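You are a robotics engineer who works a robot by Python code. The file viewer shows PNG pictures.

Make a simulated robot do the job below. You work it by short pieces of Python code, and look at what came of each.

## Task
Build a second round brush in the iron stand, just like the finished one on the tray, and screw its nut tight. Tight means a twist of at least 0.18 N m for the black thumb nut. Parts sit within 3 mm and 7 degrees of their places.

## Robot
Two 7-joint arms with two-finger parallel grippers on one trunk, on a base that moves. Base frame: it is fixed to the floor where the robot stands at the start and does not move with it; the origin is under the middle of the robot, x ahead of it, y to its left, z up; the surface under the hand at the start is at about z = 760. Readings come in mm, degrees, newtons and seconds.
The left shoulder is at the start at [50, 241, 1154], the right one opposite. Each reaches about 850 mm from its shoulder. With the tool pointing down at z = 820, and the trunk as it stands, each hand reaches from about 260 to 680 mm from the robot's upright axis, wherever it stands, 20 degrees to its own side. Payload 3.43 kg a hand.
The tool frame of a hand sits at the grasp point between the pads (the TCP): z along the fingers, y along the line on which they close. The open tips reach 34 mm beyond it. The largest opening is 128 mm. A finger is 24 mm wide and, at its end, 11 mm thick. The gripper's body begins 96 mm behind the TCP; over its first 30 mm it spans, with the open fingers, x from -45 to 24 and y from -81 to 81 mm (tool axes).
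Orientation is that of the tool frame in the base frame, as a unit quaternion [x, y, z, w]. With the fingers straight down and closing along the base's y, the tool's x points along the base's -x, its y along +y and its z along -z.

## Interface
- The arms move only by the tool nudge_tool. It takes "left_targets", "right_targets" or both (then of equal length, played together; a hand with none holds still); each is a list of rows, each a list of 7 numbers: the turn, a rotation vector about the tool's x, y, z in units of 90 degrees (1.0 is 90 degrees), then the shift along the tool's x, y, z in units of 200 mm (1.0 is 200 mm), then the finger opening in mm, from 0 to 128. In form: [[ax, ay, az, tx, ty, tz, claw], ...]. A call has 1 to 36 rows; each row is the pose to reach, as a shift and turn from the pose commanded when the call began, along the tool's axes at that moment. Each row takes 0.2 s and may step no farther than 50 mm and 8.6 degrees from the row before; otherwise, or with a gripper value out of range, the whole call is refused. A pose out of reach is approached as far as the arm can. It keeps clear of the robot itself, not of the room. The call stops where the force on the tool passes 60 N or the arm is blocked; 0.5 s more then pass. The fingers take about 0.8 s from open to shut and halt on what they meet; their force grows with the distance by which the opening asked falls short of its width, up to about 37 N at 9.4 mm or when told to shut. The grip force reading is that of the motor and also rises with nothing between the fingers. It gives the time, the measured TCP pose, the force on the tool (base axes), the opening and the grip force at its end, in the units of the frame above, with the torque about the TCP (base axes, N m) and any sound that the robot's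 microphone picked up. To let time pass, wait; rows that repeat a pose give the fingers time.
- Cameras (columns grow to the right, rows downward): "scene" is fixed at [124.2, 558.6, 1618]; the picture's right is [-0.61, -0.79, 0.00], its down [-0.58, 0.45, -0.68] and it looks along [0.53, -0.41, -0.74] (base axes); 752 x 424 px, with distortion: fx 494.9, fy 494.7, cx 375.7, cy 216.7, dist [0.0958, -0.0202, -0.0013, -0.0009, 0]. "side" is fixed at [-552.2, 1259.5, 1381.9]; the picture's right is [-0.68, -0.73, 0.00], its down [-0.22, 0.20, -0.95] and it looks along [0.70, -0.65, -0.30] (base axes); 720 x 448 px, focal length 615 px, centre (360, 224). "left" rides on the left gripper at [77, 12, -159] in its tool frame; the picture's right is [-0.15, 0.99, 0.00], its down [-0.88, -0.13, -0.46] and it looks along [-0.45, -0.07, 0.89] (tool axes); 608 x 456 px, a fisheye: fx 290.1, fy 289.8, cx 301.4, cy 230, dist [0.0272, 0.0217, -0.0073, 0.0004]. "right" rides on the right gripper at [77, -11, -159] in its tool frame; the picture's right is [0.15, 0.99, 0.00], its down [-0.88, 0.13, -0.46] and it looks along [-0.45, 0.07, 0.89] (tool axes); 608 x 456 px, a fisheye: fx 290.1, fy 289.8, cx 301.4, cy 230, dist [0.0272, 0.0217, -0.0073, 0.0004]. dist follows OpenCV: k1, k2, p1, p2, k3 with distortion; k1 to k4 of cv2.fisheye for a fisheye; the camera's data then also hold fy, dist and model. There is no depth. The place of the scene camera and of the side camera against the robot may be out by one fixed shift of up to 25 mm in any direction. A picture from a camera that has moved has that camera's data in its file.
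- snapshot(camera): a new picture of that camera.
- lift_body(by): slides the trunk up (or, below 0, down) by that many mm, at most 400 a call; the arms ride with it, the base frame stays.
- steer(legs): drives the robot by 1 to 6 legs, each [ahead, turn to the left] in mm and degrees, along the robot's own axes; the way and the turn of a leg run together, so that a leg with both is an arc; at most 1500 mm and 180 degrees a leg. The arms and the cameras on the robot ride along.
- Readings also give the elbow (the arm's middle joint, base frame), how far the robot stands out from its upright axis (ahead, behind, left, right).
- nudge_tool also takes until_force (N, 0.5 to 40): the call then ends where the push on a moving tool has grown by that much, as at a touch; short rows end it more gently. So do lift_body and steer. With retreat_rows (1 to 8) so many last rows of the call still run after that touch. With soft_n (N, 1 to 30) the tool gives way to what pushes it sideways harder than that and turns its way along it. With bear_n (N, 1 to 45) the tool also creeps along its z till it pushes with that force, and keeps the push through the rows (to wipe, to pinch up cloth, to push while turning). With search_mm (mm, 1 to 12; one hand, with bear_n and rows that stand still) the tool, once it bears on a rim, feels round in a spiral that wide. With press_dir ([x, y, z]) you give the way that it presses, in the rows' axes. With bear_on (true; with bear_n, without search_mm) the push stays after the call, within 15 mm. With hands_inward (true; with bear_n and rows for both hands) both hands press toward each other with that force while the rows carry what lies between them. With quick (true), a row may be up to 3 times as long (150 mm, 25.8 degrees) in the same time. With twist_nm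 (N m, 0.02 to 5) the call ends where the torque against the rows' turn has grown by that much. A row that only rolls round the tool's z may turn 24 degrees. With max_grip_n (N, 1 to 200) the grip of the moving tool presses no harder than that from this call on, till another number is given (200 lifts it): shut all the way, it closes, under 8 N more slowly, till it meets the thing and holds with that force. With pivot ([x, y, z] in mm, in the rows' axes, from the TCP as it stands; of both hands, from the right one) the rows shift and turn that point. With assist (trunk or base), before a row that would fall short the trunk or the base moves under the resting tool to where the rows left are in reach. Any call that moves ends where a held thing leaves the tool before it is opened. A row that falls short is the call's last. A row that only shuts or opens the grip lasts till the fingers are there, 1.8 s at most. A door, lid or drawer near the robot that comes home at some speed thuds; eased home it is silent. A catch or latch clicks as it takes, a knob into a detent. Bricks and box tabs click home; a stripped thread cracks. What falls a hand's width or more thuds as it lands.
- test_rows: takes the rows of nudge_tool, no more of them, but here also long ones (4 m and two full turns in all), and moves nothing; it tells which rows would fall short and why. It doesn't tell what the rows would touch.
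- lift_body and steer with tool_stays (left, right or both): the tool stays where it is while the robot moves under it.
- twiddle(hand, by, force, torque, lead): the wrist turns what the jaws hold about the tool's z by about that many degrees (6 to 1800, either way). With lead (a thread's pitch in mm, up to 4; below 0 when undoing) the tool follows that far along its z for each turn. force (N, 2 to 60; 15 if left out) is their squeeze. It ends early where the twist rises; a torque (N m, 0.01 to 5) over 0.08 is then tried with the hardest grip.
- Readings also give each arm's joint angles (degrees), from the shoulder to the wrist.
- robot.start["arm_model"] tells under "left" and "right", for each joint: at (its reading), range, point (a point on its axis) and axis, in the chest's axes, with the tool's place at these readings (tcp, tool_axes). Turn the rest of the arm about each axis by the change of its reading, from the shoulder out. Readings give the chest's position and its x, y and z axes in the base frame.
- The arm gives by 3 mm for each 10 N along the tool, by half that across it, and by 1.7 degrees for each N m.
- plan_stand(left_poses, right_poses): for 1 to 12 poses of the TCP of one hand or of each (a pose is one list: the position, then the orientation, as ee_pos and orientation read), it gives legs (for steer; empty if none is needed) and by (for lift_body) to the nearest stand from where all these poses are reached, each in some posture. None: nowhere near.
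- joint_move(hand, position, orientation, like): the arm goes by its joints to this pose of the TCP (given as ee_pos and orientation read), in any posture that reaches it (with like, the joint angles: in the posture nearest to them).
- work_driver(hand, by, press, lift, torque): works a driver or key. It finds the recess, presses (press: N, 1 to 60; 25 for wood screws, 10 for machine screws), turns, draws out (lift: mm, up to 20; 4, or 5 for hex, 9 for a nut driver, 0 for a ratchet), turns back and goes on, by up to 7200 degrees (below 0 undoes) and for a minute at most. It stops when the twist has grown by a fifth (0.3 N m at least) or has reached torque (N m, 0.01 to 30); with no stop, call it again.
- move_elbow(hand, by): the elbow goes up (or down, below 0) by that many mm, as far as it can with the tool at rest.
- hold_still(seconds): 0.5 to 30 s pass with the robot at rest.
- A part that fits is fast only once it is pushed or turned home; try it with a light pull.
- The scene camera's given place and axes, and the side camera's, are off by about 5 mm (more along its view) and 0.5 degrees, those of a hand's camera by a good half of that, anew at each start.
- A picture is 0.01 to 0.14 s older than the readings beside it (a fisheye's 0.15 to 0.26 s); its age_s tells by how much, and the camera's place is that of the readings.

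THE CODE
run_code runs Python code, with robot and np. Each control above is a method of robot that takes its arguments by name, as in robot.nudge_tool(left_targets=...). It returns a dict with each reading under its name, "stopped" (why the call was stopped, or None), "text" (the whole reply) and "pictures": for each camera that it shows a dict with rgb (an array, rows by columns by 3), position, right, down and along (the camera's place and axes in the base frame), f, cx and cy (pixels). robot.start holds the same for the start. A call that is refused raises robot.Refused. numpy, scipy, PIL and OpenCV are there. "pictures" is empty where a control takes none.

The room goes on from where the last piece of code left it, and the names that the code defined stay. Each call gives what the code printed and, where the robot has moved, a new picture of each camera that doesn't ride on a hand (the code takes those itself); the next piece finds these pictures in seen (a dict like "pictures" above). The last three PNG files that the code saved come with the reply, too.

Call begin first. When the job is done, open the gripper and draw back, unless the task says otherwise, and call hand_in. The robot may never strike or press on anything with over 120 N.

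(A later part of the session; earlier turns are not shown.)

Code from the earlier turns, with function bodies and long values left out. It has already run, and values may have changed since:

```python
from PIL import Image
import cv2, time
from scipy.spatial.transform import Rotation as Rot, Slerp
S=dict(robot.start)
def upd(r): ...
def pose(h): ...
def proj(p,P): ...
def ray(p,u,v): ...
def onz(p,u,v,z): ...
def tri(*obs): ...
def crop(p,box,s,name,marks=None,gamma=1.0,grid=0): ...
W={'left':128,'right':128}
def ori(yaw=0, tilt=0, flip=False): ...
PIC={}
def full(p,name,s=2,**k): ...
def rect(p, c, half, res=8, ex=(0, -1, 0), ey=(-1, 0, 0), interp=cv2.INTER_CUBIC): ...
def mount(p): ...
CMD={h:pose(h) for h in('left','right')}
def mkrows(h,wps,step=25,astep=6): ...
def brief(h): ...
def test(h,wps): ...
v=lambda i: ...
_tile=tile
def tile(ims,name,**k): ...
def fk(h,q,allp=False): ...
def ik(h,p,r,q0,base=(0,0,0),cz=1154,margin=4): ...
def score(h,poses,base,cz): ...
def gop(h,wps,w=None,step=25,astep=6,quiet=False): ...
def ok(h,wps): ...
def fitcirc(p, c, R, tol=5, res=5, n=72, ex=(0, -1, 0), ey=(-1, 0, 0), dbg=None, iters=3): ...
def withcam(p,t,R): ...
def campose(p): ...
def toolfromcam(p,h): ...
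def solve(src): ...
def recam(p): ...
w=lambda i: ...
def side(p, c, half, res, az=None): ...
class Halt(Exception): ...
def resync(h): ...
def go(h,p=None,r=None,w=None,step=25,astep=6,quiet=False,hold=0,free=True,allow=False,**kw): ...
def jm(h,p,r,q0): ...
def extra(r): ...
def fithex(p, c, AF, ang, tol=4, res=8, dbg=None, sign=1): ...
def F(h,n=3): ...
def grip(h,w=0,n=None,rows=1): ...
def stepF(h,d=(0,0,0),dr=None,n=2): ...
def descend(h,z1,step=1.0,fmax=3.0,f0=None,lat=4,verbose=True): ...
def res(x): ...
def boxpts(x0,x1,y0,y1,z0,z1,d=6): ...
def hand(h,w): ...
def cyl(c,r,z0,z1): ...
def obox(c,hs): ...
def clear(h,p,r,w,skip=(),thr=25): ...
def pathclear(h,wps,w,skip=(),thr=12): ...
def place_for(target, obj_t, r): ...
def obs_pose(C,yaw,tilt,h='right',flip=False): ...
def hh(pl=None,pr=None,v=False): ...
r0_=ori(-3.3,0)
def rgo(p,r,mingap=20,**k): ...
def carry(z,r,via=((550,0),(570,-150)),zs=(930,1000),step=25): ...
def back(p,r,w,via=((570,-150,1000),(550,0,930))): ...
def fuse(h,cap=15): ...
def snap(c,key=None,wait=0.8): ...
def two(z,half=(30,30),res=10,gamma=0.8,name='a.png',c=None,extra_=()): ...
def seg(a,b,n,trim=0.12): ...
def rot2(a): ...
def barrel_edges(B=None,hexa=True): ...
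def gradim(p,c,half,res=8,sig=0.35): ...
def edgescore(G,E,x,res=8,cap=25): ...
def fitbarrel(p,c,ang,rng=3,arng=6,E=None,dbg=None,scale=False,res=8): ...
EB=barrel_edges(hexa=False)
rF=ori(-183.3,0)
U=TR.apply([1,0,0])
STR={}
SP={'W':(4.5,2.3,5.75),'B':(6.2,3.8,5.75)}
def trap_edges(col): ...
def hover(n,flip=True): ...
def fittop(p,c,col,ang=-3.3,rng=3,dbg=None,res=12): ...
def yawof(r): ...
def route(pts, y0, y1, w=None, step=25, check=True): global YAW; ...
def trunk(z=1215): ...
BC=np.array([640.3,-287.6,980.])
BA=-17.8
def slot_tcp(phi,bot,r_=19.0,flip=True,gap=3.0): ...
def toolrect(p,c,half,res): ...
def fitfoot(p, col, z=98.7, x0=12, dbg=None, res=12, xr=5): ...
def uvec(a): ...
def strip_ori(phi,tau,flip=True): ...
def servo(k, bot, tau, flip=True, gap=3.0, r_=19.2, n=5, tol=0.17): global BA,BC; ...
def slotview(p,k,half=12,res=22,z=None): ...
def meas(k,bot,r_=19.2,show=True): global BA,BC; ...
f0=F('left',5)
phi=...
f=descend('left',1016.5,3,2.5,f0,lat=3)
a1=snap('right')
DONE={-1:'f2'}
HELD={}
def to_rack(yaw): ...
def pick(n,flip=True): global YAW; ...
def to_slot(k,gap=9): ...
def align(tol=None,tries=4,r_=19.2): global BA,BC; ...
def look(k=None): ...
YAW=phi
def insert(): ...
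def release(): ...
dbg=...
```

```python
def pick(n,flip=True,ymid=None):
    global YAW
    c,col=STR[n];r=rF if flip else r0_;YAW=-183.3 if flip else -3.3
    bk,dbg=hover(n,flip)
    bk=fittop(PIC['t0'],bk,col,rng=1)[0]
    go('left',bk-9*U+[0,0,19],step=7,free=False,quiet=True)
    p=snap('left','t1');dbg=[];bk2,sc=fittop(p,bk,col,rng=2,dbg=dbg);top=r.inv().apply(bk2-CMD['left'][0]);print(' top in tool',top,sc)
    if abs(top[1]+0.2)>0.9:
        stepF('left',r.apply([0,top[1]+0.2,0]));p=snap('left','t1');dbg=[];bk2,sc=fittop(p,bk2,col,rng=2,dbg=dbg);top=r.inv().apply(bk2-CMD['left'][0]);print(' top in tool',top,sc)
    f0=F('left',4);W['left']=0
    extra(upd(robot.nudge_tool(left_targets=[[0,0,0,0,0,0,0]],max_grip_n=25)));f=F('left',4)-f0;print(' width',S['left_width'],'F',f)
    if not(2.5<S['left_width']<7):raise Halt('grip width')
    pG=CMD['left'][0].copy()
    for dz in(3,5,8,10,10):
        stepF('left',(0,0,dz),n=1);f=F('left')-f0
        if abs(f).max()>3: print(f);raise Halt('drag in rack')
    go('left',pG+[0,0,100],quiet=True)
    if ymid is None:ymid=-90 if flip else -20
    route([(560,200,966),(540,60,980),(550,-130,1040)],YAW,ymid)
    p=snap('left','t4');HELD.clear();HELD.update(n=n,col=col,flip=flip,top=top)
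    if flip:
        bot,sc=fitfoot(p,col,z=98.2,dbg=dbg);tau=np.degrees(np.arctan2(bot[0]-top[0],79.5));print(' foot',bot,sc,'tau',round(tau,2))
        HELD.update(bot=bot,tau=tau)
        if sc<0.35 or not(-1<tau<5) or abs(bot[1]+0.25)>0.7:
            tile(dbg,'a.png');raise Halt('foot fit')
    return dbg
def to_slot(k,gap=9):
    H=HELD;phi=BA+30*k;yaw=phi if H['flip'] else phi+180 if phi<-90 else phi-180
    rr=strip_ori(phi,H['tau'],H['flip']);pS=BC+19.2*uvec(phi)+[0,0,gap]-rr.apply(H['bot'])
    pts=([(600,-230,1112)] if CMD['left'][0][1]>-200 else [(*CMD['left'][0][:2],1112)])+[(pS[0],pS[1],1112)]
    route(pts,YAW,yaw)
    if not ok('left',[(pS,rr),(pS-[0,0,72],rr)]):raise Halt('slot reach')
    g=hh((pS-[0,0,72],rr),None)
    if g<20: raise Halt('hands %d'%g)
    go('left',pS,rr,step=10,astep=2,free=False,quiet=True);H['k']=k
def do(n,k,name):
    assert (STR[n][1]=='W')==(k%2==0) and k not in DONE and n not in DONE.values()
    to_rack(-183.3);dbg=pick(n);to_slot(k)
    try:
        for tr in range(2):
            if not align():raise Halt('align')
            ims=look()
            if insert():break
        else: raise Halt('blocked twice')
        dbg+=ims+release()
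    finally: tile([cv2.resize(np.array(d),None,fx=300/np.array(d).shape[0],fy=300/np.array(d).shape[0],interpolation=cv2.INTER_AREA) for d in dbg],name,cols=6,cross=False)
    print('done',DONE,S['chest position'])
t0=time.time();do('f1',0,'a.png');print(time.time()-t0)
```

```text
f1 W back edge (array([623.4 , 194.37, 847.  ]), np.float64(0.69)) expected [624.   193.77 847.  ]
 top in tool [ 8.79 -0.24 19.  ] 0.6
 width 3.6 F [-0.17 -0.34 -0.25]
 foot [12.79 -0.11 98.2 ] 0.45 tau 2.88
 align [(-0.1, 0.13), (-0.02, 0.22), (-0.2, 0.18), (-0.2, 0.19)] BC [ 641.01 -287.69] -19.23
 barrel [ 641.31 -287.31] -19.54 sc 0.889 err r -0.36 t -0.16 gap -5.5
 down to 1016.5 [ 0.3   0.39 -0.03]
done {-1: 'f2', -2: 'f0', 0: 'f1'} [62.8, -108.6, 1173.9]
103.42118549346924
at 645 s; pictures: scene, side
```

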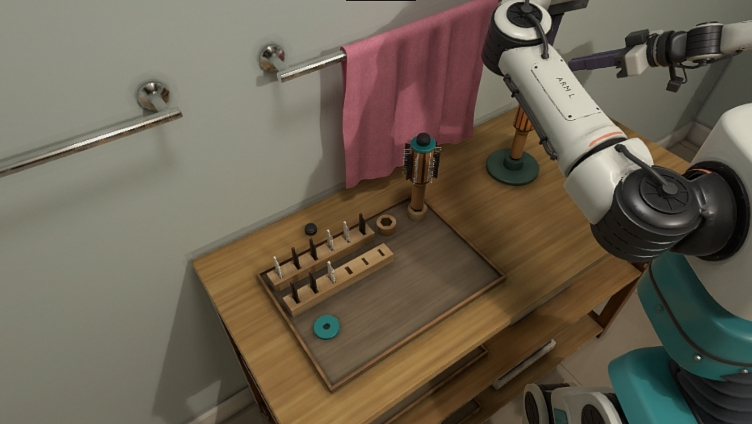

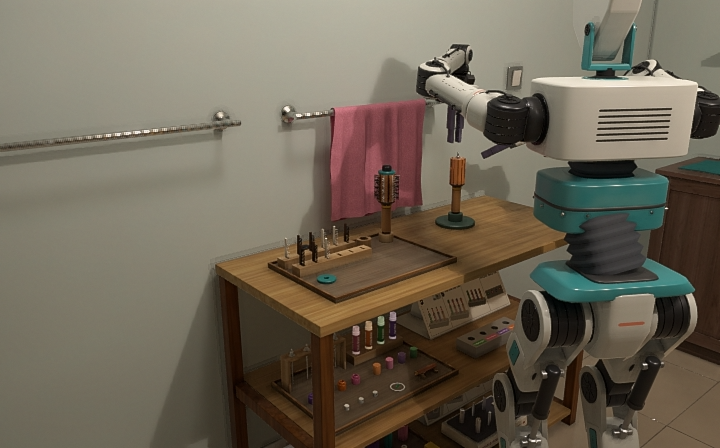

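```python
im=Image.open('a.png');im.resize((1800,int(im.size[1]*1800/im.size[0]))).save('b.png')
def sheet(dbg,name):
    ims=[cv2.resize(np.array(d),None,fx=290/np.array(d).shape[0],fy=290/np.array(d).shape[0],interpolation=cv2.INTER_AREA) for d in dbg]
    Image.fromarray(np.hstack(ims)[:,:1990]).save(name)
def do(n,k,name):
    assert (STR[n][1]=='W')==(k%2==0) and k not in DONE and n not in DONE.values()
    to_rack(-183.3);dbg=pick(n);to_slot(k)
    try:
        for tr in range(2):
            if not align():raise Halt('align')
            ims=look()
            if insert():break
        else: raise Halt('blocked twice')
        dbg+=ims+release()
    finally: sheet(dbg,name)
    print('done',DONE,S['chest position'])
do('f4',1,'a.png')
```

```text
f4 B back edge (array([631.66, 315.82, 847.  ]), np.float64(0.58)) expected [630.91 313.57 847.  ]
 top in tool [ 8.17  2.05 19.  ] 0.66
 top in tool [ 7.79 -0.58 19.  ] 0.61
 width 5.6 F [ 0.5   0.12 -0.15]
 foot [11.88 -0.08 98.2 ] 0.79 tau 2.95
 align [(0.09, 0.45), (0.09, 0.4), (0.78, -0.26), (-0.01, -0.92)] BC [ 641.1  -286.28] -20.23
 align [(-0.1, 0.48), (-0.42, -0.4), (0.46, 0.21), (-0.44, -0.44)] BC [ 641.63 -286.58] -20.19
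 align [(0.19, 0.18), (-0.54, -0.42), (0.2, 0.16), (0.79, -0.64)] BC [ 640.44 -286.48] -20.11
 align [(-0.2, 0.09), (-0.05, 0.14), (-0.06, 0.19), (-0.04, 0.29)] BC [ 641.06 -287.1 ] -20.13
 barrel [ 641.27 -287.22] -19.95 sc 0.91 err r -0.22 t 0.39 gap -5.5
 down to 1016.5 [ 0.72 -0.71  0.5 ]
done {-1: 'f2', -2: 'f0', 0: 'f1', 1: 'f4'} [63.1, -107.0, 1181.1]
at 736 s; pictures: scene, side, b.png, a.png
```

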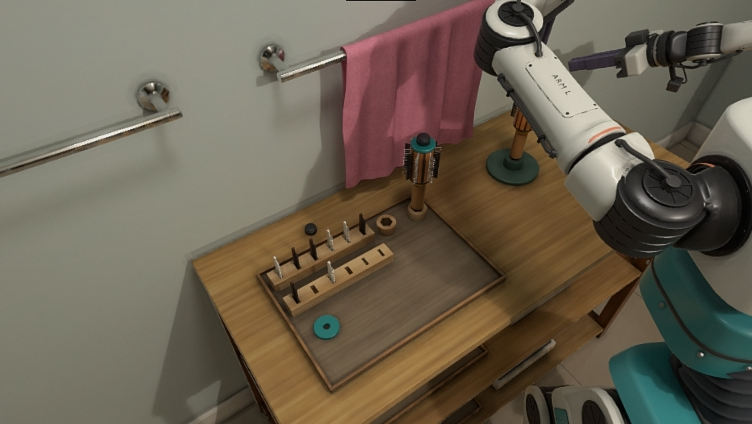

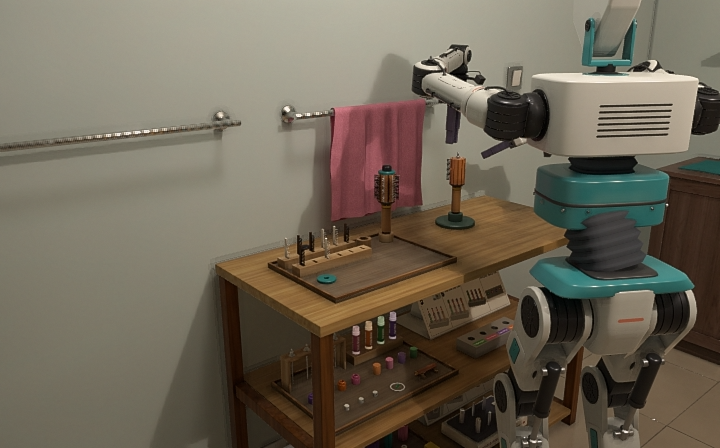

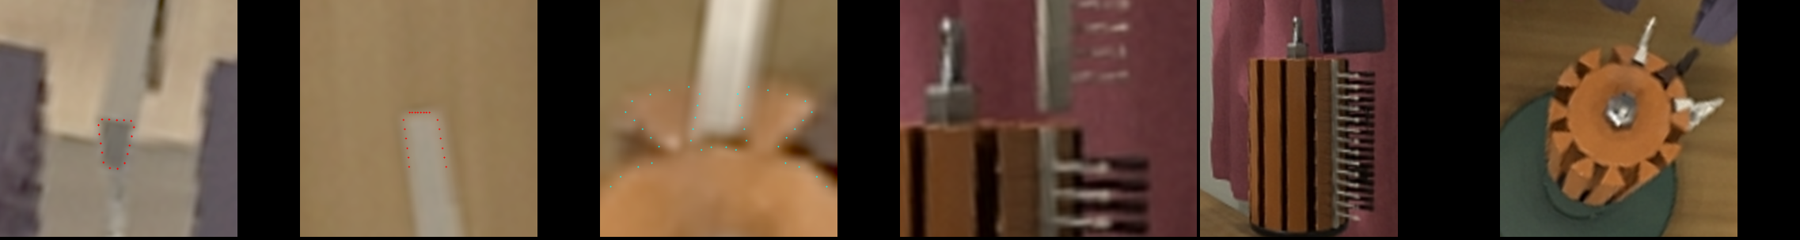

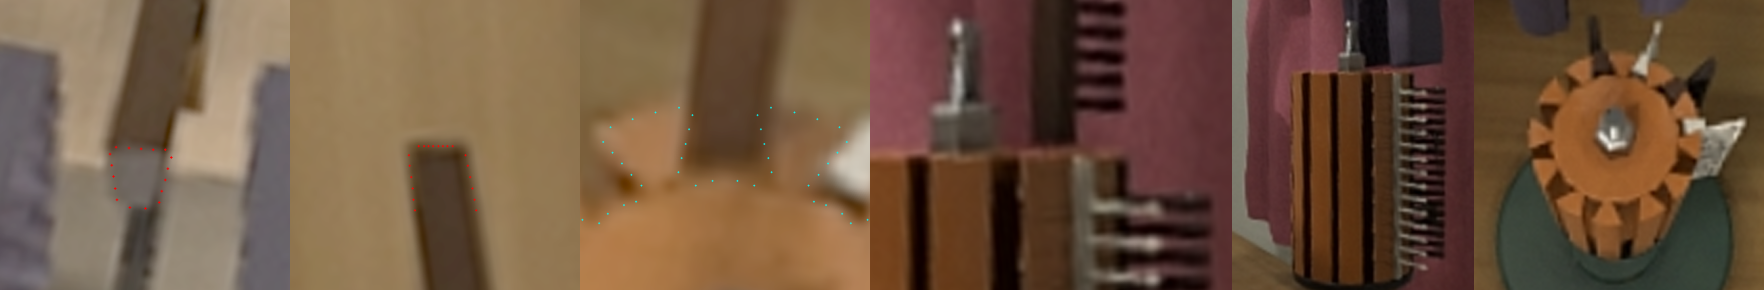

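```python
def align(tol=None,tries=5,r_=19.2):
    H=HELD;k=H['k'];tol=tol or(0.25 if H['col']=='W' else 0.32)
    p=snap('left','oL');global BC,BA
    o=fitbarrel(p,BC,BA,E=EB,rng=4.2,arng=4.5);BC=o[0];BA=o[1];Bs=[]
    for tr in range(tries):
        phi=BA+30*k;rr=strip_ori(phi,H['tau'],H['flip'])
        if np.degrees((rr*CMD['left'][1].inv()).magnitude())<0.7:rr=CMD['left'][1]
        Bm=np.mean(Bs[-5:],0) if Bs else BC
        go('left',Bm+r_*uvec(phi)+[0,0,9]-rr.apply(H['bot']),rr,step=5,astep=2,free=False,quiet=True)
        stepF('left',(0,0,-2.5),n=1);e,phi=meas(k,H['bot'],r_,False);log=[];Bs.append(BC)
        for dz,g in((1.5,0.8),(1.2,0.6),(1,0.5),(0.8,0.4)):
            c=-g*e*(abs(e@uvec(phi+90))>0.15 or abs(e@uvec(phi))>0.3)
            stepF('left',(c[0],c[1],-dz),n=1);e,phi=meas(k,H['bot'],r_,False);log.append((round(e@uvec(phi),2),round(e@uvec(phi+90),2)));Bs.append(BC)
        print(' align',[(float(a),float(b)) for a,b in log],'BC',BC[:2],BA)
        if abs(log[-1][1])<tol and abs(log[-1][0])<0.45:return True
    return False
do('f3',2,'a.png')
```

```text
left hand would fall short: row 4 (row 4: joint 6, 7 at its end (1 is at the shoulder); short by 16.0 mm and 40.0 degrees; another posture of the arm reaches the last pose; with assist the robot looks for a place from which the rows are in reach)
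Traceback (most recent call last):
  File "code76", line 18, in <module>
    do('f3',2,'a.png')
    ~~^^^^^^^^^^^^^^^^
  File "code75", line 8, in do
    to_rack(-183.3);dbg=pick(n);to_slot(k)
    ~~~~~~~^^^^^^^^
  File "code72", line 6, in to_rack
    route([(590,-220,z),(560,-120,1020),(540,60,960),(560,200,930)],YAW,yaw,w=20)
    ~~~~~^^^^^^^^^^^^^^^^^^^^^^^^^^^^^^^^^^^^^^^^^^^^^^^^^^^^^^^^^^^^^^^^^^^^^^^^
  File "code66", line 12, in route
    if any(v[0]<5 for v in bad.values()) or not ok('left',wp):raise Halt('path')
                                                              ^^^^^^^^^^^^^^^^^^
Halt: path
at 736 s; pictures: scene, side
```

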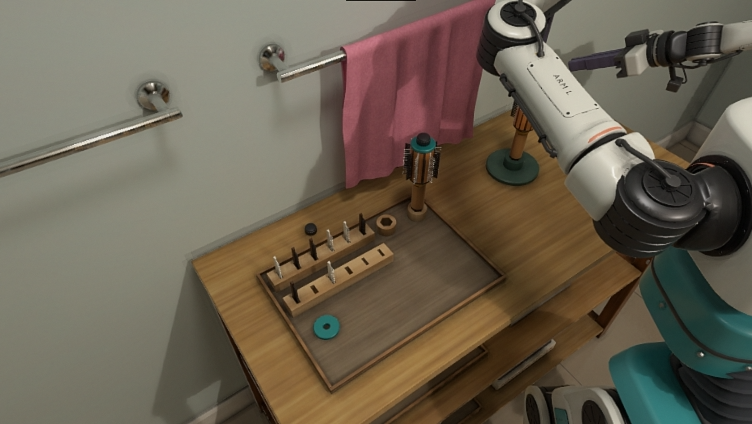

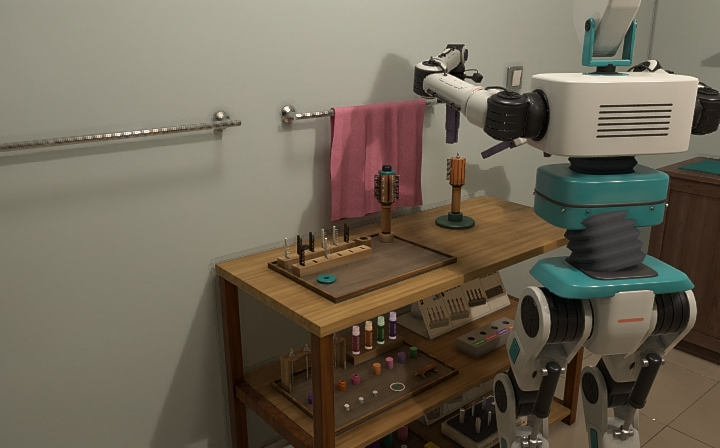

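```python
assert 2 in DONE
do('r3',3,'a.png')
```

```text
Traceback (most recent call last):
  File "code77", line 2, in <module>
    assert 2 in DONE
           ^^^^^^^^^
AssertionError
at 736 s; pictures: none, as the robot has not moved
```

```python
def to_rack(yaw):
    z=max(CMD['left'][0][2],1060)
    go('left',(*CMD['left'][0][:2],z),ori(YAW,0),quiet=True)
    route([(590,-220,z),(560,-120,1020)],YAW,np.clip(YAW+(yaw-YAW)*0.4,-150,10),w=20)
    route([(540,60,960),(560,200,930)],YAW,yaw,w=20)
do('f3',2,'a.png')
```

```text
f3 W back edge (array([625.75, 275.13, 847.  ]), np.float64(0.36)) expected [628.6  273.63 847.  ]
 top in tool [11.04 -0.22 19.  ] 0.33
 width 2.8 F [-0.09  0.16 -0.52]
 foot [16.12 -0.47 98.2 ] 0.52 tau 3.66
 align [(0.16, 0.22), (0.12, -0.89), (0.01, 0.1), (0.83, 0.34)] BC [ 641.01 -287.31] -19.88
 align [(-0.3, -0.52), (-0.18, -0.57), (0.74, 0.24), (-0.42, 0.18)] BC [ 641.42 -286.52] -19.86
 barrel [ 641.05 -286.54] -19.45 sc 0.895 err r -0.12 t -0.18 gap -5.0
 down to 1016.5 [1.08 0.24 0.5 ]
done {-1: 'f2', -2: 'f0', 0: 'f1', 1: 'f4', 2: 'f3'} [63.6, -107.2, 1174.3]
at 812 s; pictures: scene, side, a.png
```

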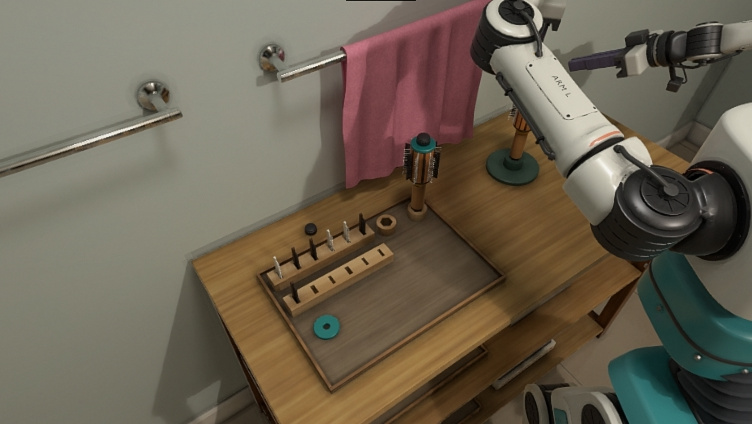

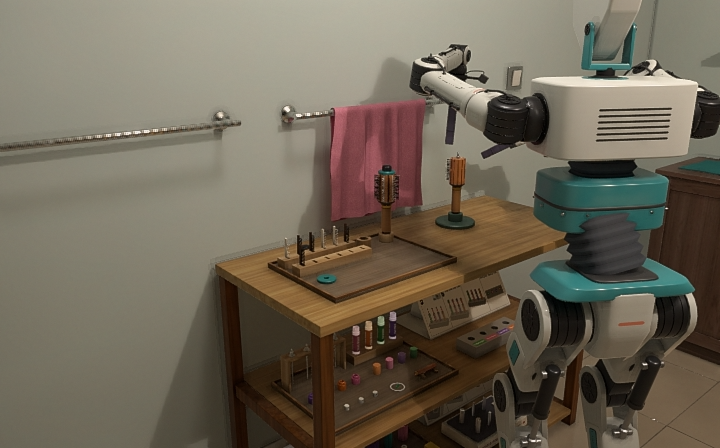

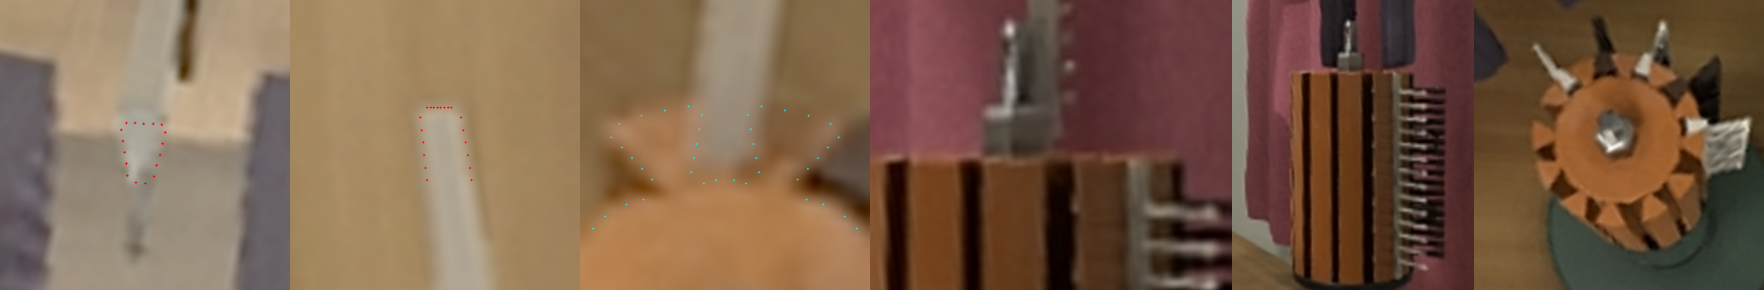

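```python
_fittop=fittop
def hover(n,flip=True):
    c,col=STR[n];bk=c+2.9*U+[-0.6,0.8,0];r=rF if flip else r0_
    p_=bk-9*U+[0,0,40]
    z=max(CMD['left'][0][2],905)
    wp=[((*CMD['left'][0][:2],z),CMD['left'][1]),((*p_[:2],z),r),(p_,r)]
    bad=pathclear('left',wp,20,thr=2)
    if bad or not ok('left',wp):raise Halt('path')
    gop('left',wp,w=20,quiet=True)
    p=snap('left','t0');dbg=[];o=fittop(p,bk,col,dbg=dbg);print(n,col,'back edge',o,'expected',bk)
    b=o[0].copy()
    if o[1]<0.5 or abs(b[0]-bk[0])>1.6: b[0]=bk[0]
    return b,dbg
import inspect
def pick(n,flip=True,ymid=None):
    global YAW
    c,col=STR[n];r=rF if flip else r0_;YAW=-183.3 if flip else -3.3
    bk,dbg=hover(n,flip)
    go('left',bk-(8.5 if flip else 6)*U+[0,0,19],step=7,free=False,quiet=True)
    p=snap('left','t1');dbg=[];bk2,sc=fittop(p,bk,col,rng=2.4,dbg=dbg);top=r.inv().apply(bk2-CMD['left'][0]);print(' top in tool',top,sc)
    if abs(top[1]+0.2)>0.9:
        stepF('left',r.apply([0,top[1]+0.2,0]));p=snap('left','t1');dbg=[];bk2,sc=fittop(p,bk2,col,rng=2,dbg=dbg);top=r.inv().apply(bk2-CMD['left'][0]);print(' top in tool',top,sc)
    f0=F('left',4);W['left']=0
    extra(upd(robot.nudge_tool(left_targets=[[0,0,0,0,0,0,0]],max_grip_n=25)));f=F('left',4)-f0;print(' width',S['left_width'],'F',f)
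    if not(2.5<S['left_width']<7):raise Halt('grip width')
    pG=CMD['left'][0].copy()
    for dz in(3,5,8,10,10):
        stepF('left',(0,0,dz),n=1);f=F('left')-f0
        if abs(f).max()>3: print(f);raise Halt('drag in rack')
    go('left',pG+[0,0,100],quiet=True)
    if ymid is None:ymid=-90 if flip else -20
    route([(560,200,966),(540,60,980),(550,-130,1040)],YAW,ymid)
    p=snap('left','t4');HELD.clear();HELD.update(n=n,col=col,flip=flip,top=top)
    if flip:
        bot,sc=fitfoot(p,col,z=98.2,dbg=dbg);tau=np.degrees(np.arctan2(bot[0]-top[0],79.5));print(' foot',bot,sc,'tau',round(tau,2))
        HELD.update(bot=bot,tau=tau)
        if sc<0.35 or not(-1<tau<5) or abs(bot[1]+0.25)>0.7:
            tile(dbg,'a.png');raise Halt('foot fit')
    return dbg
do('r3',3,'a.png')
```

```text
near {('cam', 'rail'): (0, array([689., 271., 930.]))}
Traceback (most recent call last):
  File "code79", line 41, in <module>
    do('r3',3,'a.png')
    ~~^^^^^^^^^^^^^^^^
  File "code75", line 8, in do
    to_rack(-183.3);dbg=pick(n);to_slot(k)
                        ~~~~^^^
  File "code79", line 19, in pick
    bk,dbg=hover(n,flip)
           ~~~~~^^^^^^^^
  File "code79", line 9, in hover
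    if bad or not ok('left',wp):raise Halt('path')
                                ^^^^^^^^^^^^^^^^^^
Halt: path
at 822 s; pictures: scene, side
```

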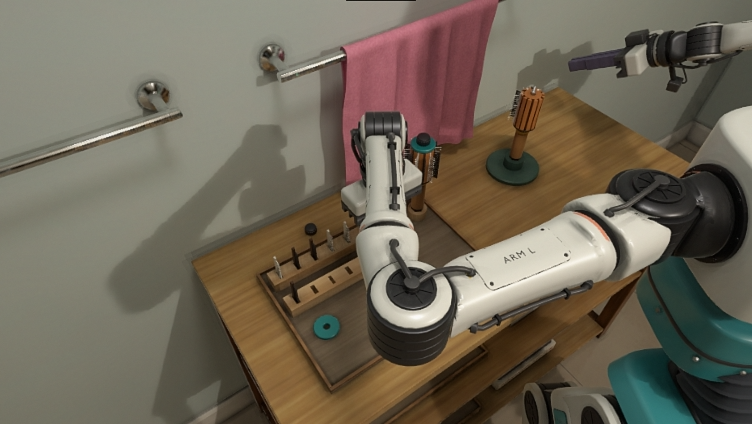

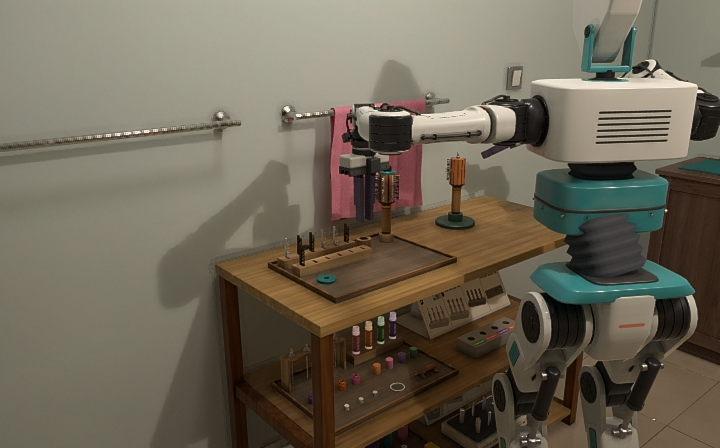

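```python
def hover(n,flip=True):
    c,col=STR[n];bk=c+2.9*U+[-0.6,0.8,0];r=rF if flip else r0_
    p_=bk-9*U+[0,0,40]
    wp=[((*(p_-80*U)[:2],905),r),((*p_[:2],895),r),(p_,r)]
    bad=pathclear('left',wp,20,thr=2)
    if bad or not ok('left',wp):raise Halt('path')
    gop('left',wp,w=20,quiet=True)
    p=snap('left','t0');dbg=[];o=fittop(p,bk,col,dbg=dbg);print(n,col,'back edge',o,'expected',bk)
    b=o[0].copy()
    if o[1]<0.5 or abs(b[0]-bk[0])>1.6: b[0]=bk[0]
    return b,dbg
def pick(n,flip=True,ymid=None):
    global YAW
    c,col=STR[n];r=rF if flip else r0_;YAW=-183.3 if flip else -3.3
    bk,dbg=hover(n,flip)
    go('left',bk-(8.5 if flip else 6)*U+[0,0,19],step=7,free=False,quiet=True)
    p=snap('left','t1');dbg=[];bk2,sc=fittop(p,bk,col,rng=2.4,dbg=dbg);top=r.inv().apply(bk2-CMD['left'][0]);print(' top in tool',top,sc)
    if abs(top[1]+0.2)>0.9:
        stepF('left',r.apply([0,top[1]+0.2,0]));p=snap('left','t1');dbg=[];bk2,sc=fittop(p,bk2,col,rng=2,dbg=dbg);top=r.inv().apply(bk2-CMD['left'][0]);print(' top in tool',top,sc)
    f0=F('left',4);W['left']=0
    extra(upd(robot.nudge_tool(left_targets=[[0,0,0,0,0,0,0]],max_grip_n=25)));f=F('left',4)-f0;print(' width',S['left_width'],'F',f)
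    if not(2.5<S['left_width']<7):raise Halt('grip width')
    pG=CMD['left'][0].copy()
    for dz in(3,5,8,10,10):
        stepF('left',(0,0,dz),n=1);f=F('left')-f0
        if abs(f).max()>3: print(f);raise Halt('drag in rack')
    if flip and n[0]=='r':
        go('left',pG+[0,0,42],quiet=True,free=False);go('left',pG+[0,0,50]-40*U,quiet=True,step=15);go('left',pG+[0,0,100]-70*U,quiet=True)
    else: go('left',pG+[0,0,100],quiet=True)
    if ymid is None:ymid=-90 if flip else -20
    route([(560,200,966),(540,60,980),(550,-130,1040)],YAW,ymid)
    p=snap('left','t4');HELD.clear();HELD.update(n=n,col=col,flip=flip,top=top)
    if flip:
        bot,sc=fitfoot(p,col,z=98.2,dbg=dbg);tau=np.degrees(np.arctan2(bot[0]-top[0],79.5));print(' foot',bot,sc,'tau',round(tau,2))
        HELD.update(bot=bot,tau=tau)
        if sc<0.35 or not(-1<tau<5) or abs(bot[1]+0.25)>0.7:
            tile(dbg,'a.png');raise Halt('foot fit')
    return dbg
def place(k,dbg,name):
    assert (HELD['col']=='W')==(k%2==0) and k not in DONE
    to_slot(k)
    try:
        for tr in range(2):
            if not align():raise Halt('align')
            ims=look()
            if insert():break
        else: raise Halt('blocked twice')
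        dbg+=ims+release()
    finally: sheet(dbg,name)
    print('done',DONE,S['chest position'])
for n in('r3','r2','r1'):
    q=STR[n][0]-6*U
    print(n,[clear('left',q+[0,0,z],rF,20,('rackB','rackF'),30) for z in(19,61)])
dbg=pick('r3');place(3,dbg,'a.png')
```

```text
r3 [[], [('cam', 'rail', 20)]]
r2 [[], [('cam', 'rail', 20)]]
r1 [[('cam', 'towel', 8)], [('cam', 'towel', 8), ('cam', 'rail', 20)]]
r3 B back edge (array([698.94, 269.8 , 847.  ]), np.float64(0.65)) expected [697.89 270.4  847.  ]
 top in tool [ 7.55 -0.85 19.  ] 0.58
 width 5.6 F [0.05 0.17 0.05]
 foot [11.37 -0.09 98.2 ] 0.85 tau 2.75
 align [(-0.18, -0.14), (-0.05, -0.18), (-0.53, -1.03), (0.2, -0.21)] BC [ 641.03 -286.52] -19.55
 barrel [ 641.24 -286.4 ] -19.51 sc 0.885 err r 0.01 t -0.07 gap -5.0
 down to 1016.5 [-0.18 -1.   -0.08]
done {-1: 'f2', -2: 'f0', 0: 'f1', 1: 'f4', 2: 'f3', 3: 'r3'} [63.4, -108.1, 1171.7]
at 885 s; pictures: scene, side, a.png
```

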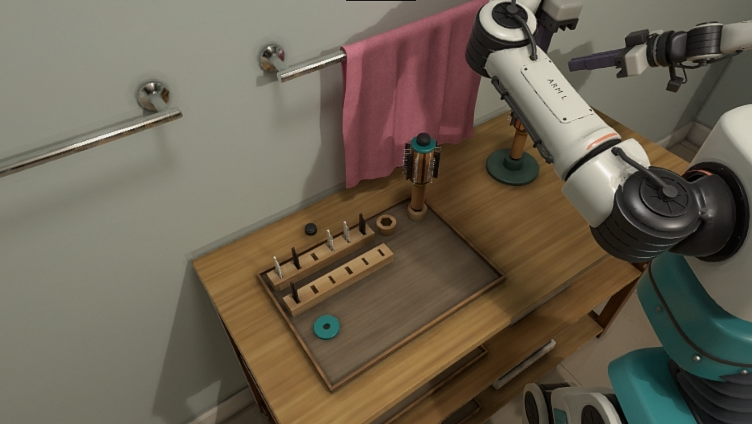

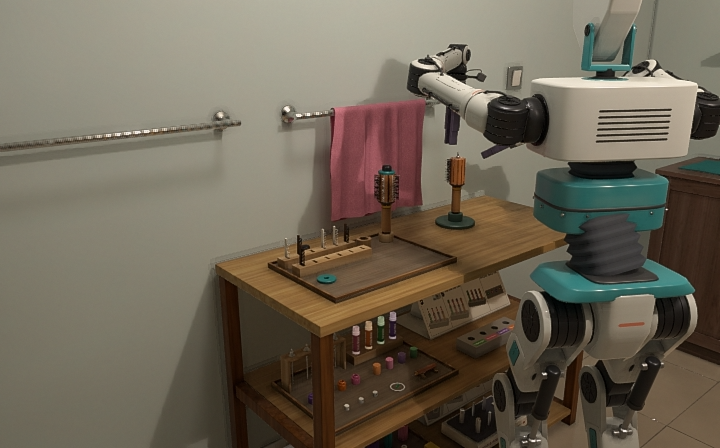

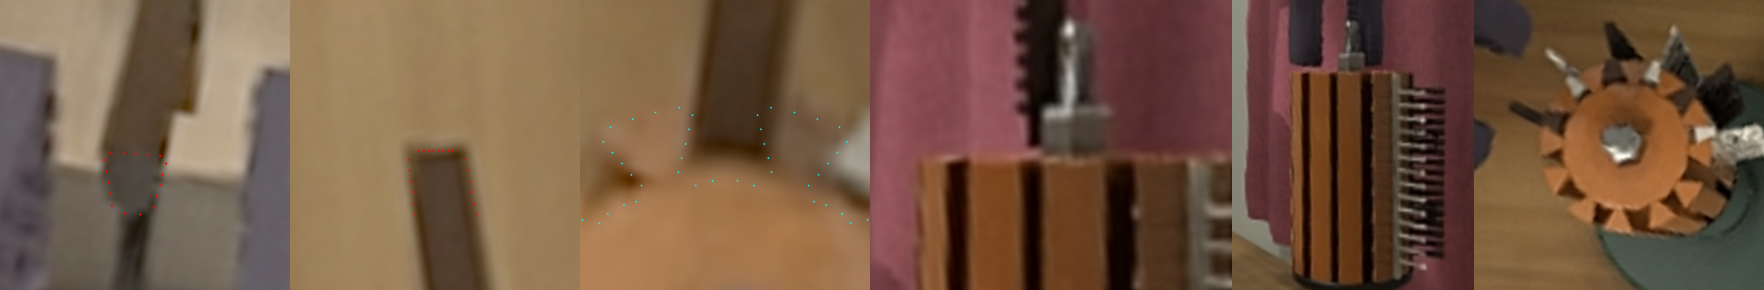

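```python
do('r2',-4,'a.png')
```

```text
r2 W back edge (array([695.58, 230.17, 847.  ]), np.float64(0.38)) expected [695.58 230.47 847.  ]
 top in tool [ 9.26  0.11 19.  ] 0.4
 width 3.7 F [ 0.52 -0.37  0.26]
 foot [13.04 -0.18 98.2 ] 0.42 tau 2.72
 align [(0.48, 0.27), (0.07, 0.04), (0.03, 0.13), (0.22, 0.09)] BC [ 640.62 -286.41] -19.51
 barrel [ 641.07 -286.56] -20.22 sc 0.86 err r 0.47 t -0.07 gap -5.0
 down to 1016.5 [-0.03  0.19 -0.62]
done {-1: 'f2', -2: 'f0', 0: 'f1', 1: 'f4', 2: 'f3', 3: 'r3', -4: 'r2'} [63.0, -107.2, 1172.9]
at 956 s; pictures: scene, side, a.png
```

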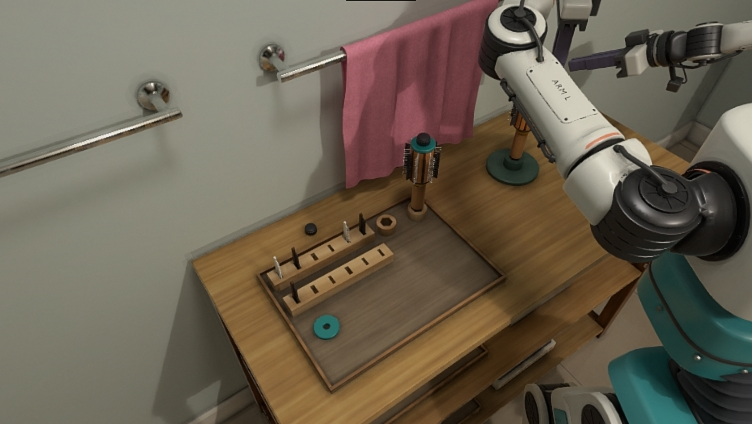

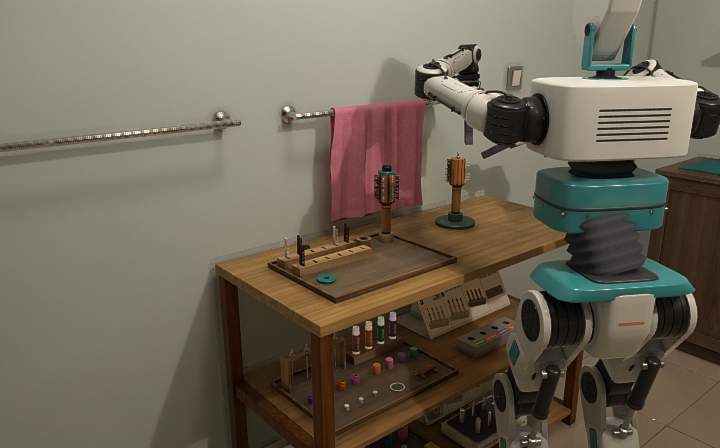

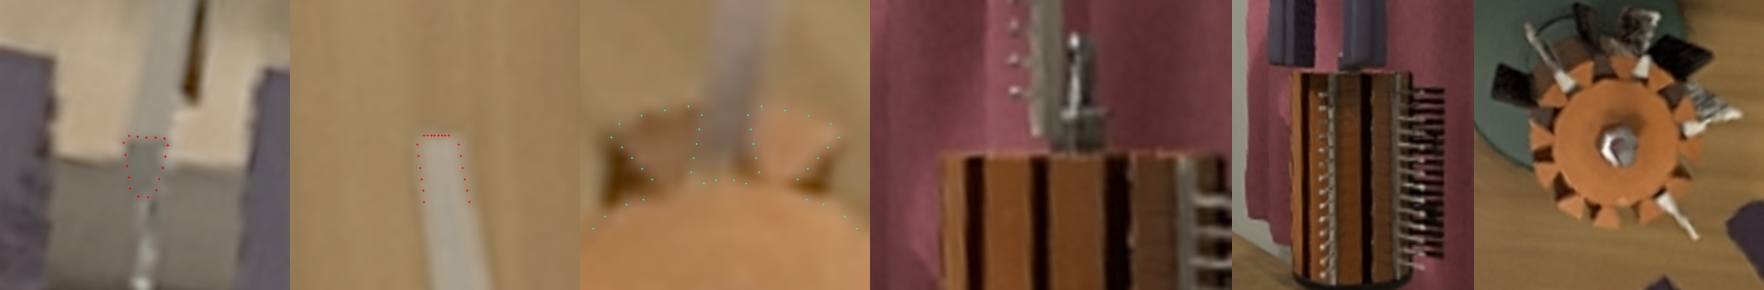

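```python
def to_rack(yaw):
    z=max(CMD['left'][0][2],1060)
    go('left',(*CMD['left'][0][:2],z),ori(YAW,0),quiet=True)
    route([(590,-220,z),(560,-120,1020)],YAW,np.clip(YAW+(yaw-YAW)*0.4,-150,10),w=20)
    route([(540,60,960),(560,200,930)],YAW,yaw,w=20)
def strip_model(col,bot,tau,flip):
    # outline points of spine and bristle tips in the tool frame
    b,f_,d=SP[col];s=-1 if flip else 1;R=Rot.from_euler('y',tau,degrees=True)
    P=[]
    for h in np.arange(0,66,3.):P+=[(0,b/2,-h),(0,-b/2,-h),(s*d,f_/2,-h),(s*d,-f_/2,-h)]
    tips=[(s*18.2,0,-h) for h in np.arange(6.3,66,4.1 if col=='B' else 5.1)]
    return R.apply(P)+bot,R.apply(tips)+bot
def overlay(p,t,R,H,s=12,half=28,gamma=0.7):
    P,T=strip_model(H['col'],H['bot'],H['tau'],H['flip']);uv=proj(p,t+R.apply(H['bot']-[0,0,12]))[0].astype(int)
    return np.array(crop(p,(uv[0]-half,uv[1]-half,uv[0]+half,uv[1]+half),s,None,marks=np.vstack([proj(p,t+R.apply(P[:4])),proj(p,t+R.apply(P[4::8])),proj(p,t+R.apply(P[5::8])),proj(p,t+R.apply(T))]),gamma=gamma))
def normal_guess():
    H=HELD;H['tau']=-2.85;H['bot']=np.array([H['top'][0]-79.5*np.tan(np.radians(2.85)),-0.2,98.2])
to_rack(-3.3);dbg=pick('r0',flip=False);normal_guess();print(HELD)
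t,R=CMD['left'];o1=overlay(PIC['t4'],t,R,HELD)
to_slot(-7);ims=look();t,R=CMD['left']
tile([dbg[0],o1,overlay(PIC['oR'],t,R,HELD)]+ims,'a.png',cross=False)
```

```text
r0 B back edge (array([688.58, 150.9 , 847.  ]), np.float64(0.46)) expected [690.98 150.6  847.  ]
 top in tool [-5.67  0.43 19.  ] 0.42
 width 5.9 F [0.28 0.07 0.18]
{'n': 'r0', 'col': 'B', 'flip': False, 'top': array([-5.67,  0.43, 19.  ]), 'tau': -2.85, 'bot': array([-9.63, -0.2 , 98.2 ])}
at 989 s; pictures: scene, side
```

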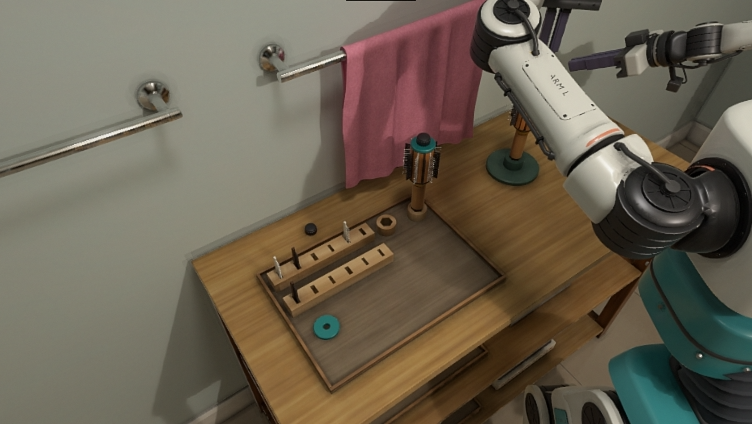

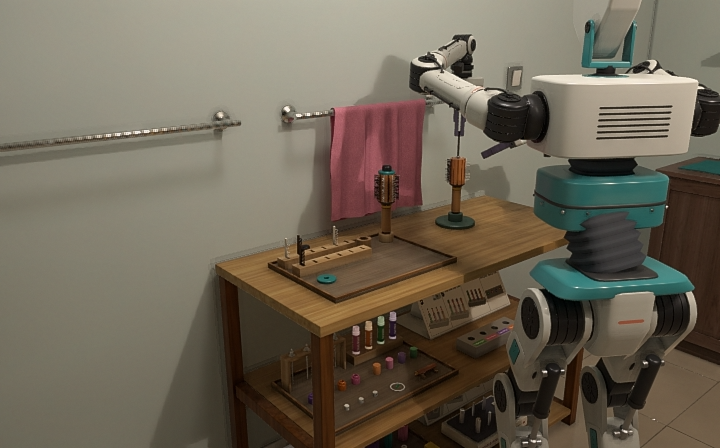

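```python
_t2=_tile
def tile(ims,name,**k):
    _t2([np.array(i) for i in ims],name,**k);im=Image.open(name)
    if max(im.size)>1900: f=1900/max(im.size);im.resize((int(im.size[0]*f),int(im.size[1]*f)),Image.LANCZOS).save(name)
tile([dbg[0],o1,overlay(PIC['oR'],t,R,HELD)]+ims,'a.png',cross=False)
```

```text
at 989 s; pictures: a.png
```

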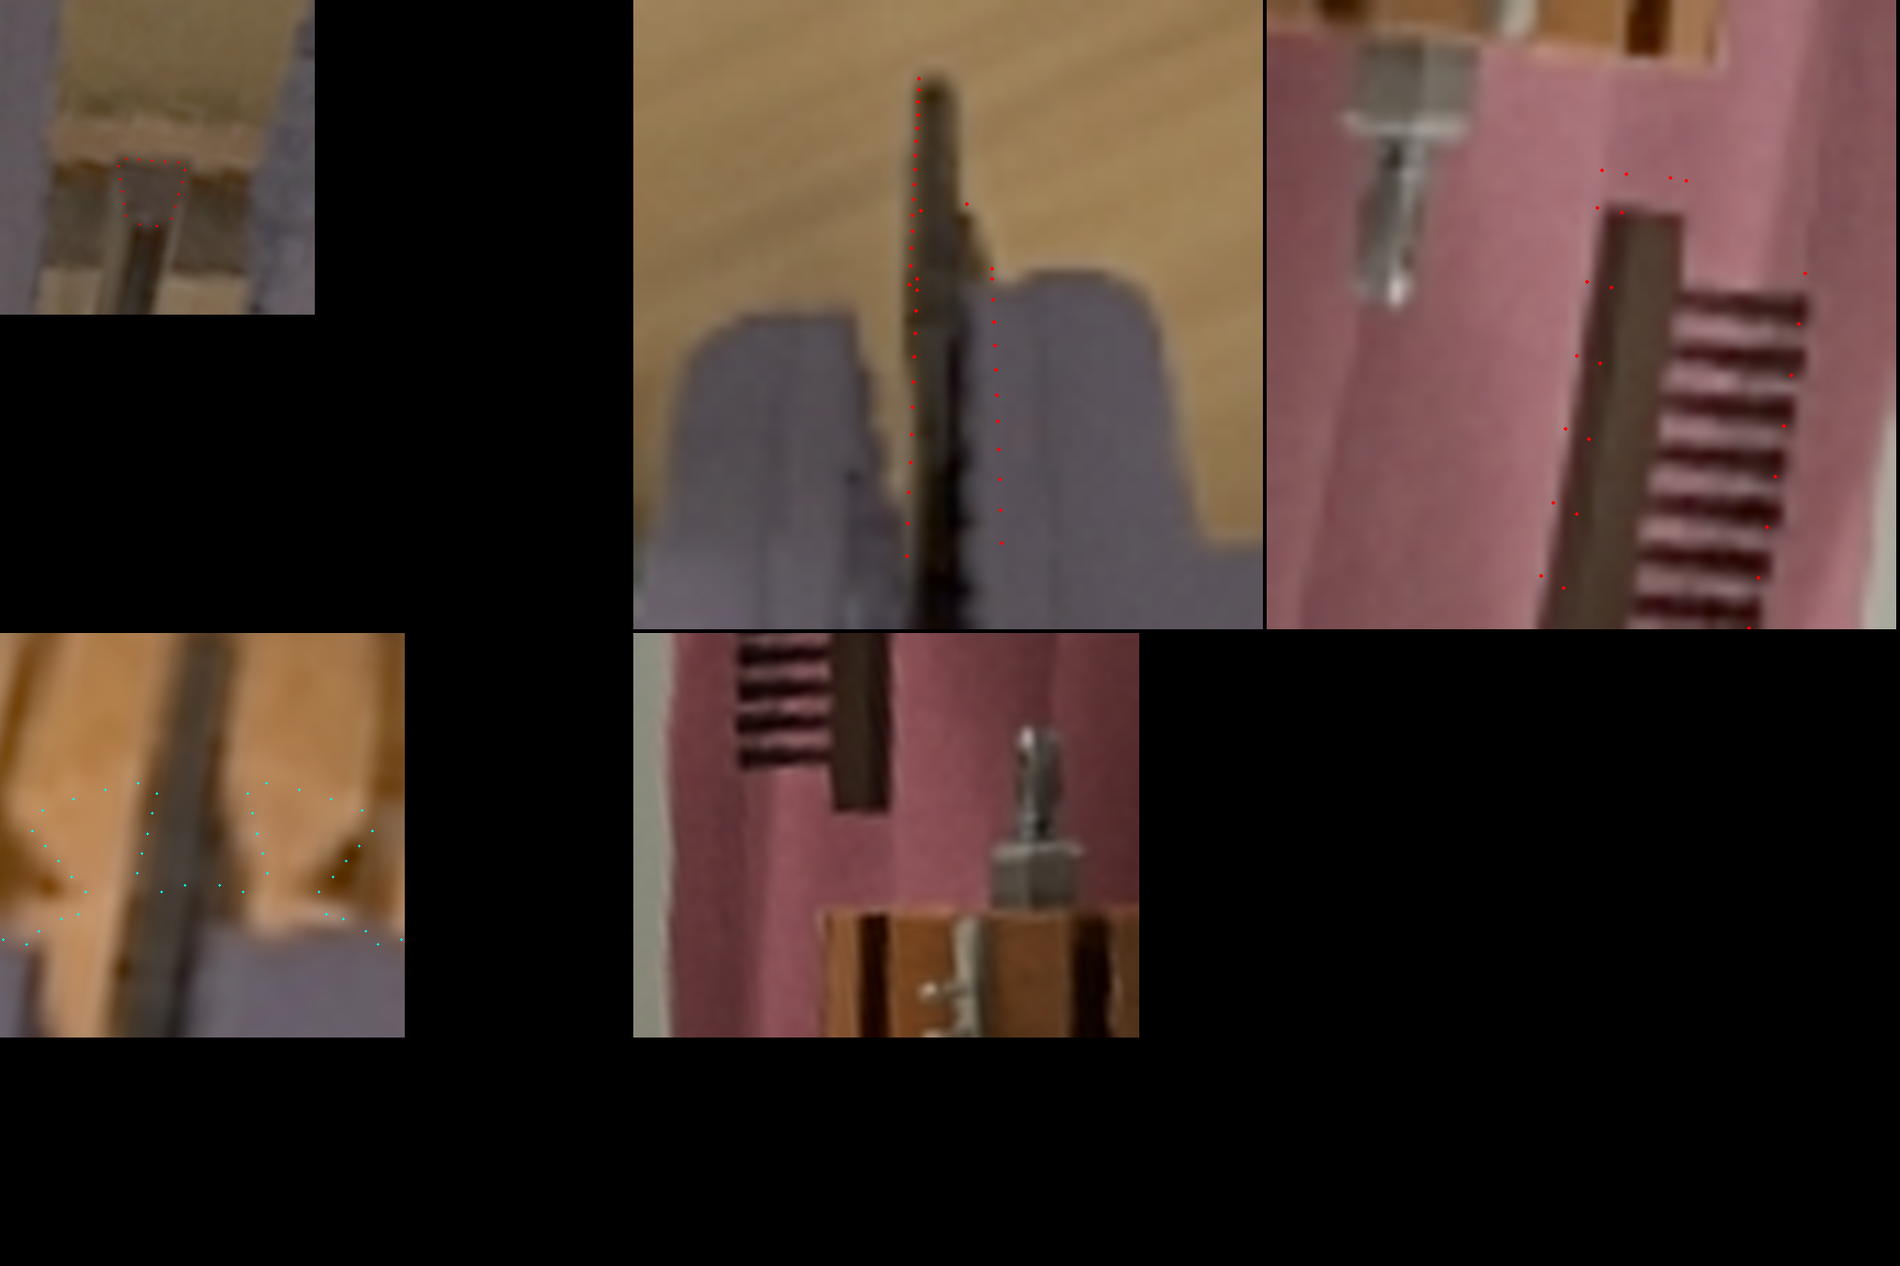

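```python
def visE(p):
    P=np.c_[EB[:,:2]@rot2(BA).T+BC[:2],np.full(len(EB),BC[2])];uv=proj(p,P)
    hid=((uv[:,1]>186)&(abs(uv[:,0]-301)<26+0.22*(uv[:,1]-186)))|((uv[:,1]>163)&(abs(uv[:,0]-301)<4.5))
    return EB[~hid]
def meas(k,bot,r_=19.2,show=True):
    global BC,BA
    p=snap('left','oL',0.6)
    o=fitbarrel(p,BC,BA,E=visE(p),rng=2.4,arng=3);BC=o[0];BA=o[1]
    phi=BA+30*k;t,R=CMD['left'];e=t+R.apply(bot)-(BC+r_*uvec(phi))
    if show:print(' barrel',BC[:2],BA,'sc',o[2],'err r %.2f t %.2f gap %.1f'%(e@uvec(phi),e@uvec(phi+90),e[2]))
    return e,phi
def strip_ori(phi,tau,flip=True):
    return ori(phi if flip else phi-180,0)*(Rot.from_euler('y',tau,degrees=True)*Rot.from_euler('z',HELD.get('tw',0),degrees=True)).inv()
def strip_model(col,bot,tau,flip):
    b,f_,d=SP[col];s=-1 if flip else 1;R=Rot.from_euler('y',tau,degrees=True)*Rot.from_euler('z',HELD.get('tw',0),degrees=True)
    P=[]
    for h in np.arange(0,66,3.):P+=[(0,b/2,-h),(0,-b/2,-h),(s*d,f_/2,-h),(s*d,-f_/2,-h)]
    tips=[(s*18.2,0,-h) for h in np.arange(6.3,66,4.1 if col=='B' else 5.1)]
    return R.apply(P)+bot,R.apply(tips)+bot
def tipline(p):
    # middle of the bristle edge in the hand picture -> tool y at the tips
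    H=HELD;t,R=p['cmd'];x=H['bot'][0]+18.2;out=[]
    for z in(84,78,72,66):
        xx=x+(98-z)*np.tan(np.radians(-H['tau']));ys=np.arange(-6,6,0.05)
        uv=proj(p,t+R.apply(np.c_[np.full(len(ys),xx),ys,np.full(len(ys),z)])).astype(np.float32)
        pr=cv2.remap(p['rgb'].astype(np.float32),uv[:,:1],uv[:,1:],cv2.INTER_CUBIC)[:,0]
        d=np.linalg.norm(pr-np.r_[pr[:25],pr[-25:]].mean(0),axis=1);m=ys[d>0.5*d.max()];out.append((round(m.min(),2),round(m.max(),2)))
    return np.array(out)
print(tipline(PIC['t4']))
HELD['tw']=3.0
p=PIC['oL'];dbg=[];print(len(visE(p)),len(EB),fitbarrel(p,BC,BA,E=visE(p),dbg=dbg))
print(align())
ims=look();t,R=CMD['left']
tile([overlay(PIC['t4'],*PIC['t4']['cmd'],HELD,9)]+dbg+ims+[overlay(PIC['oL'],t,R,HELD,9)],'a.png',cross=False)
```

```text
[[-0.4   2.55]
 [-0.3   2.65]
 [-0.3   2.65]
 [-0.55  2.8 ]]
24 216 (array([ 639.69, -286.28,  980.  ]), np.float64(-20.08), np.float64(0.731))
 align [(0.32, 0.47), (0.73, 0.72), (1.03, -0.82), (3.34, 0.38)] BC [ 643.71 -289.24] -18.24
 align [(1.98, -0.3), (0.5, -1.88), (0.56, -0.0), (0.61, 0.23)] BC [ 646.64 -291.5 ] -14.44
 align [(0.88, -0.53), (-0.4, -1.01), (0.48, -0.57), (0.39, -0.06)] BC [ 645.1  -291.17] -12.77
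True
at 1010 s; pictures: scene, side, a.png
```

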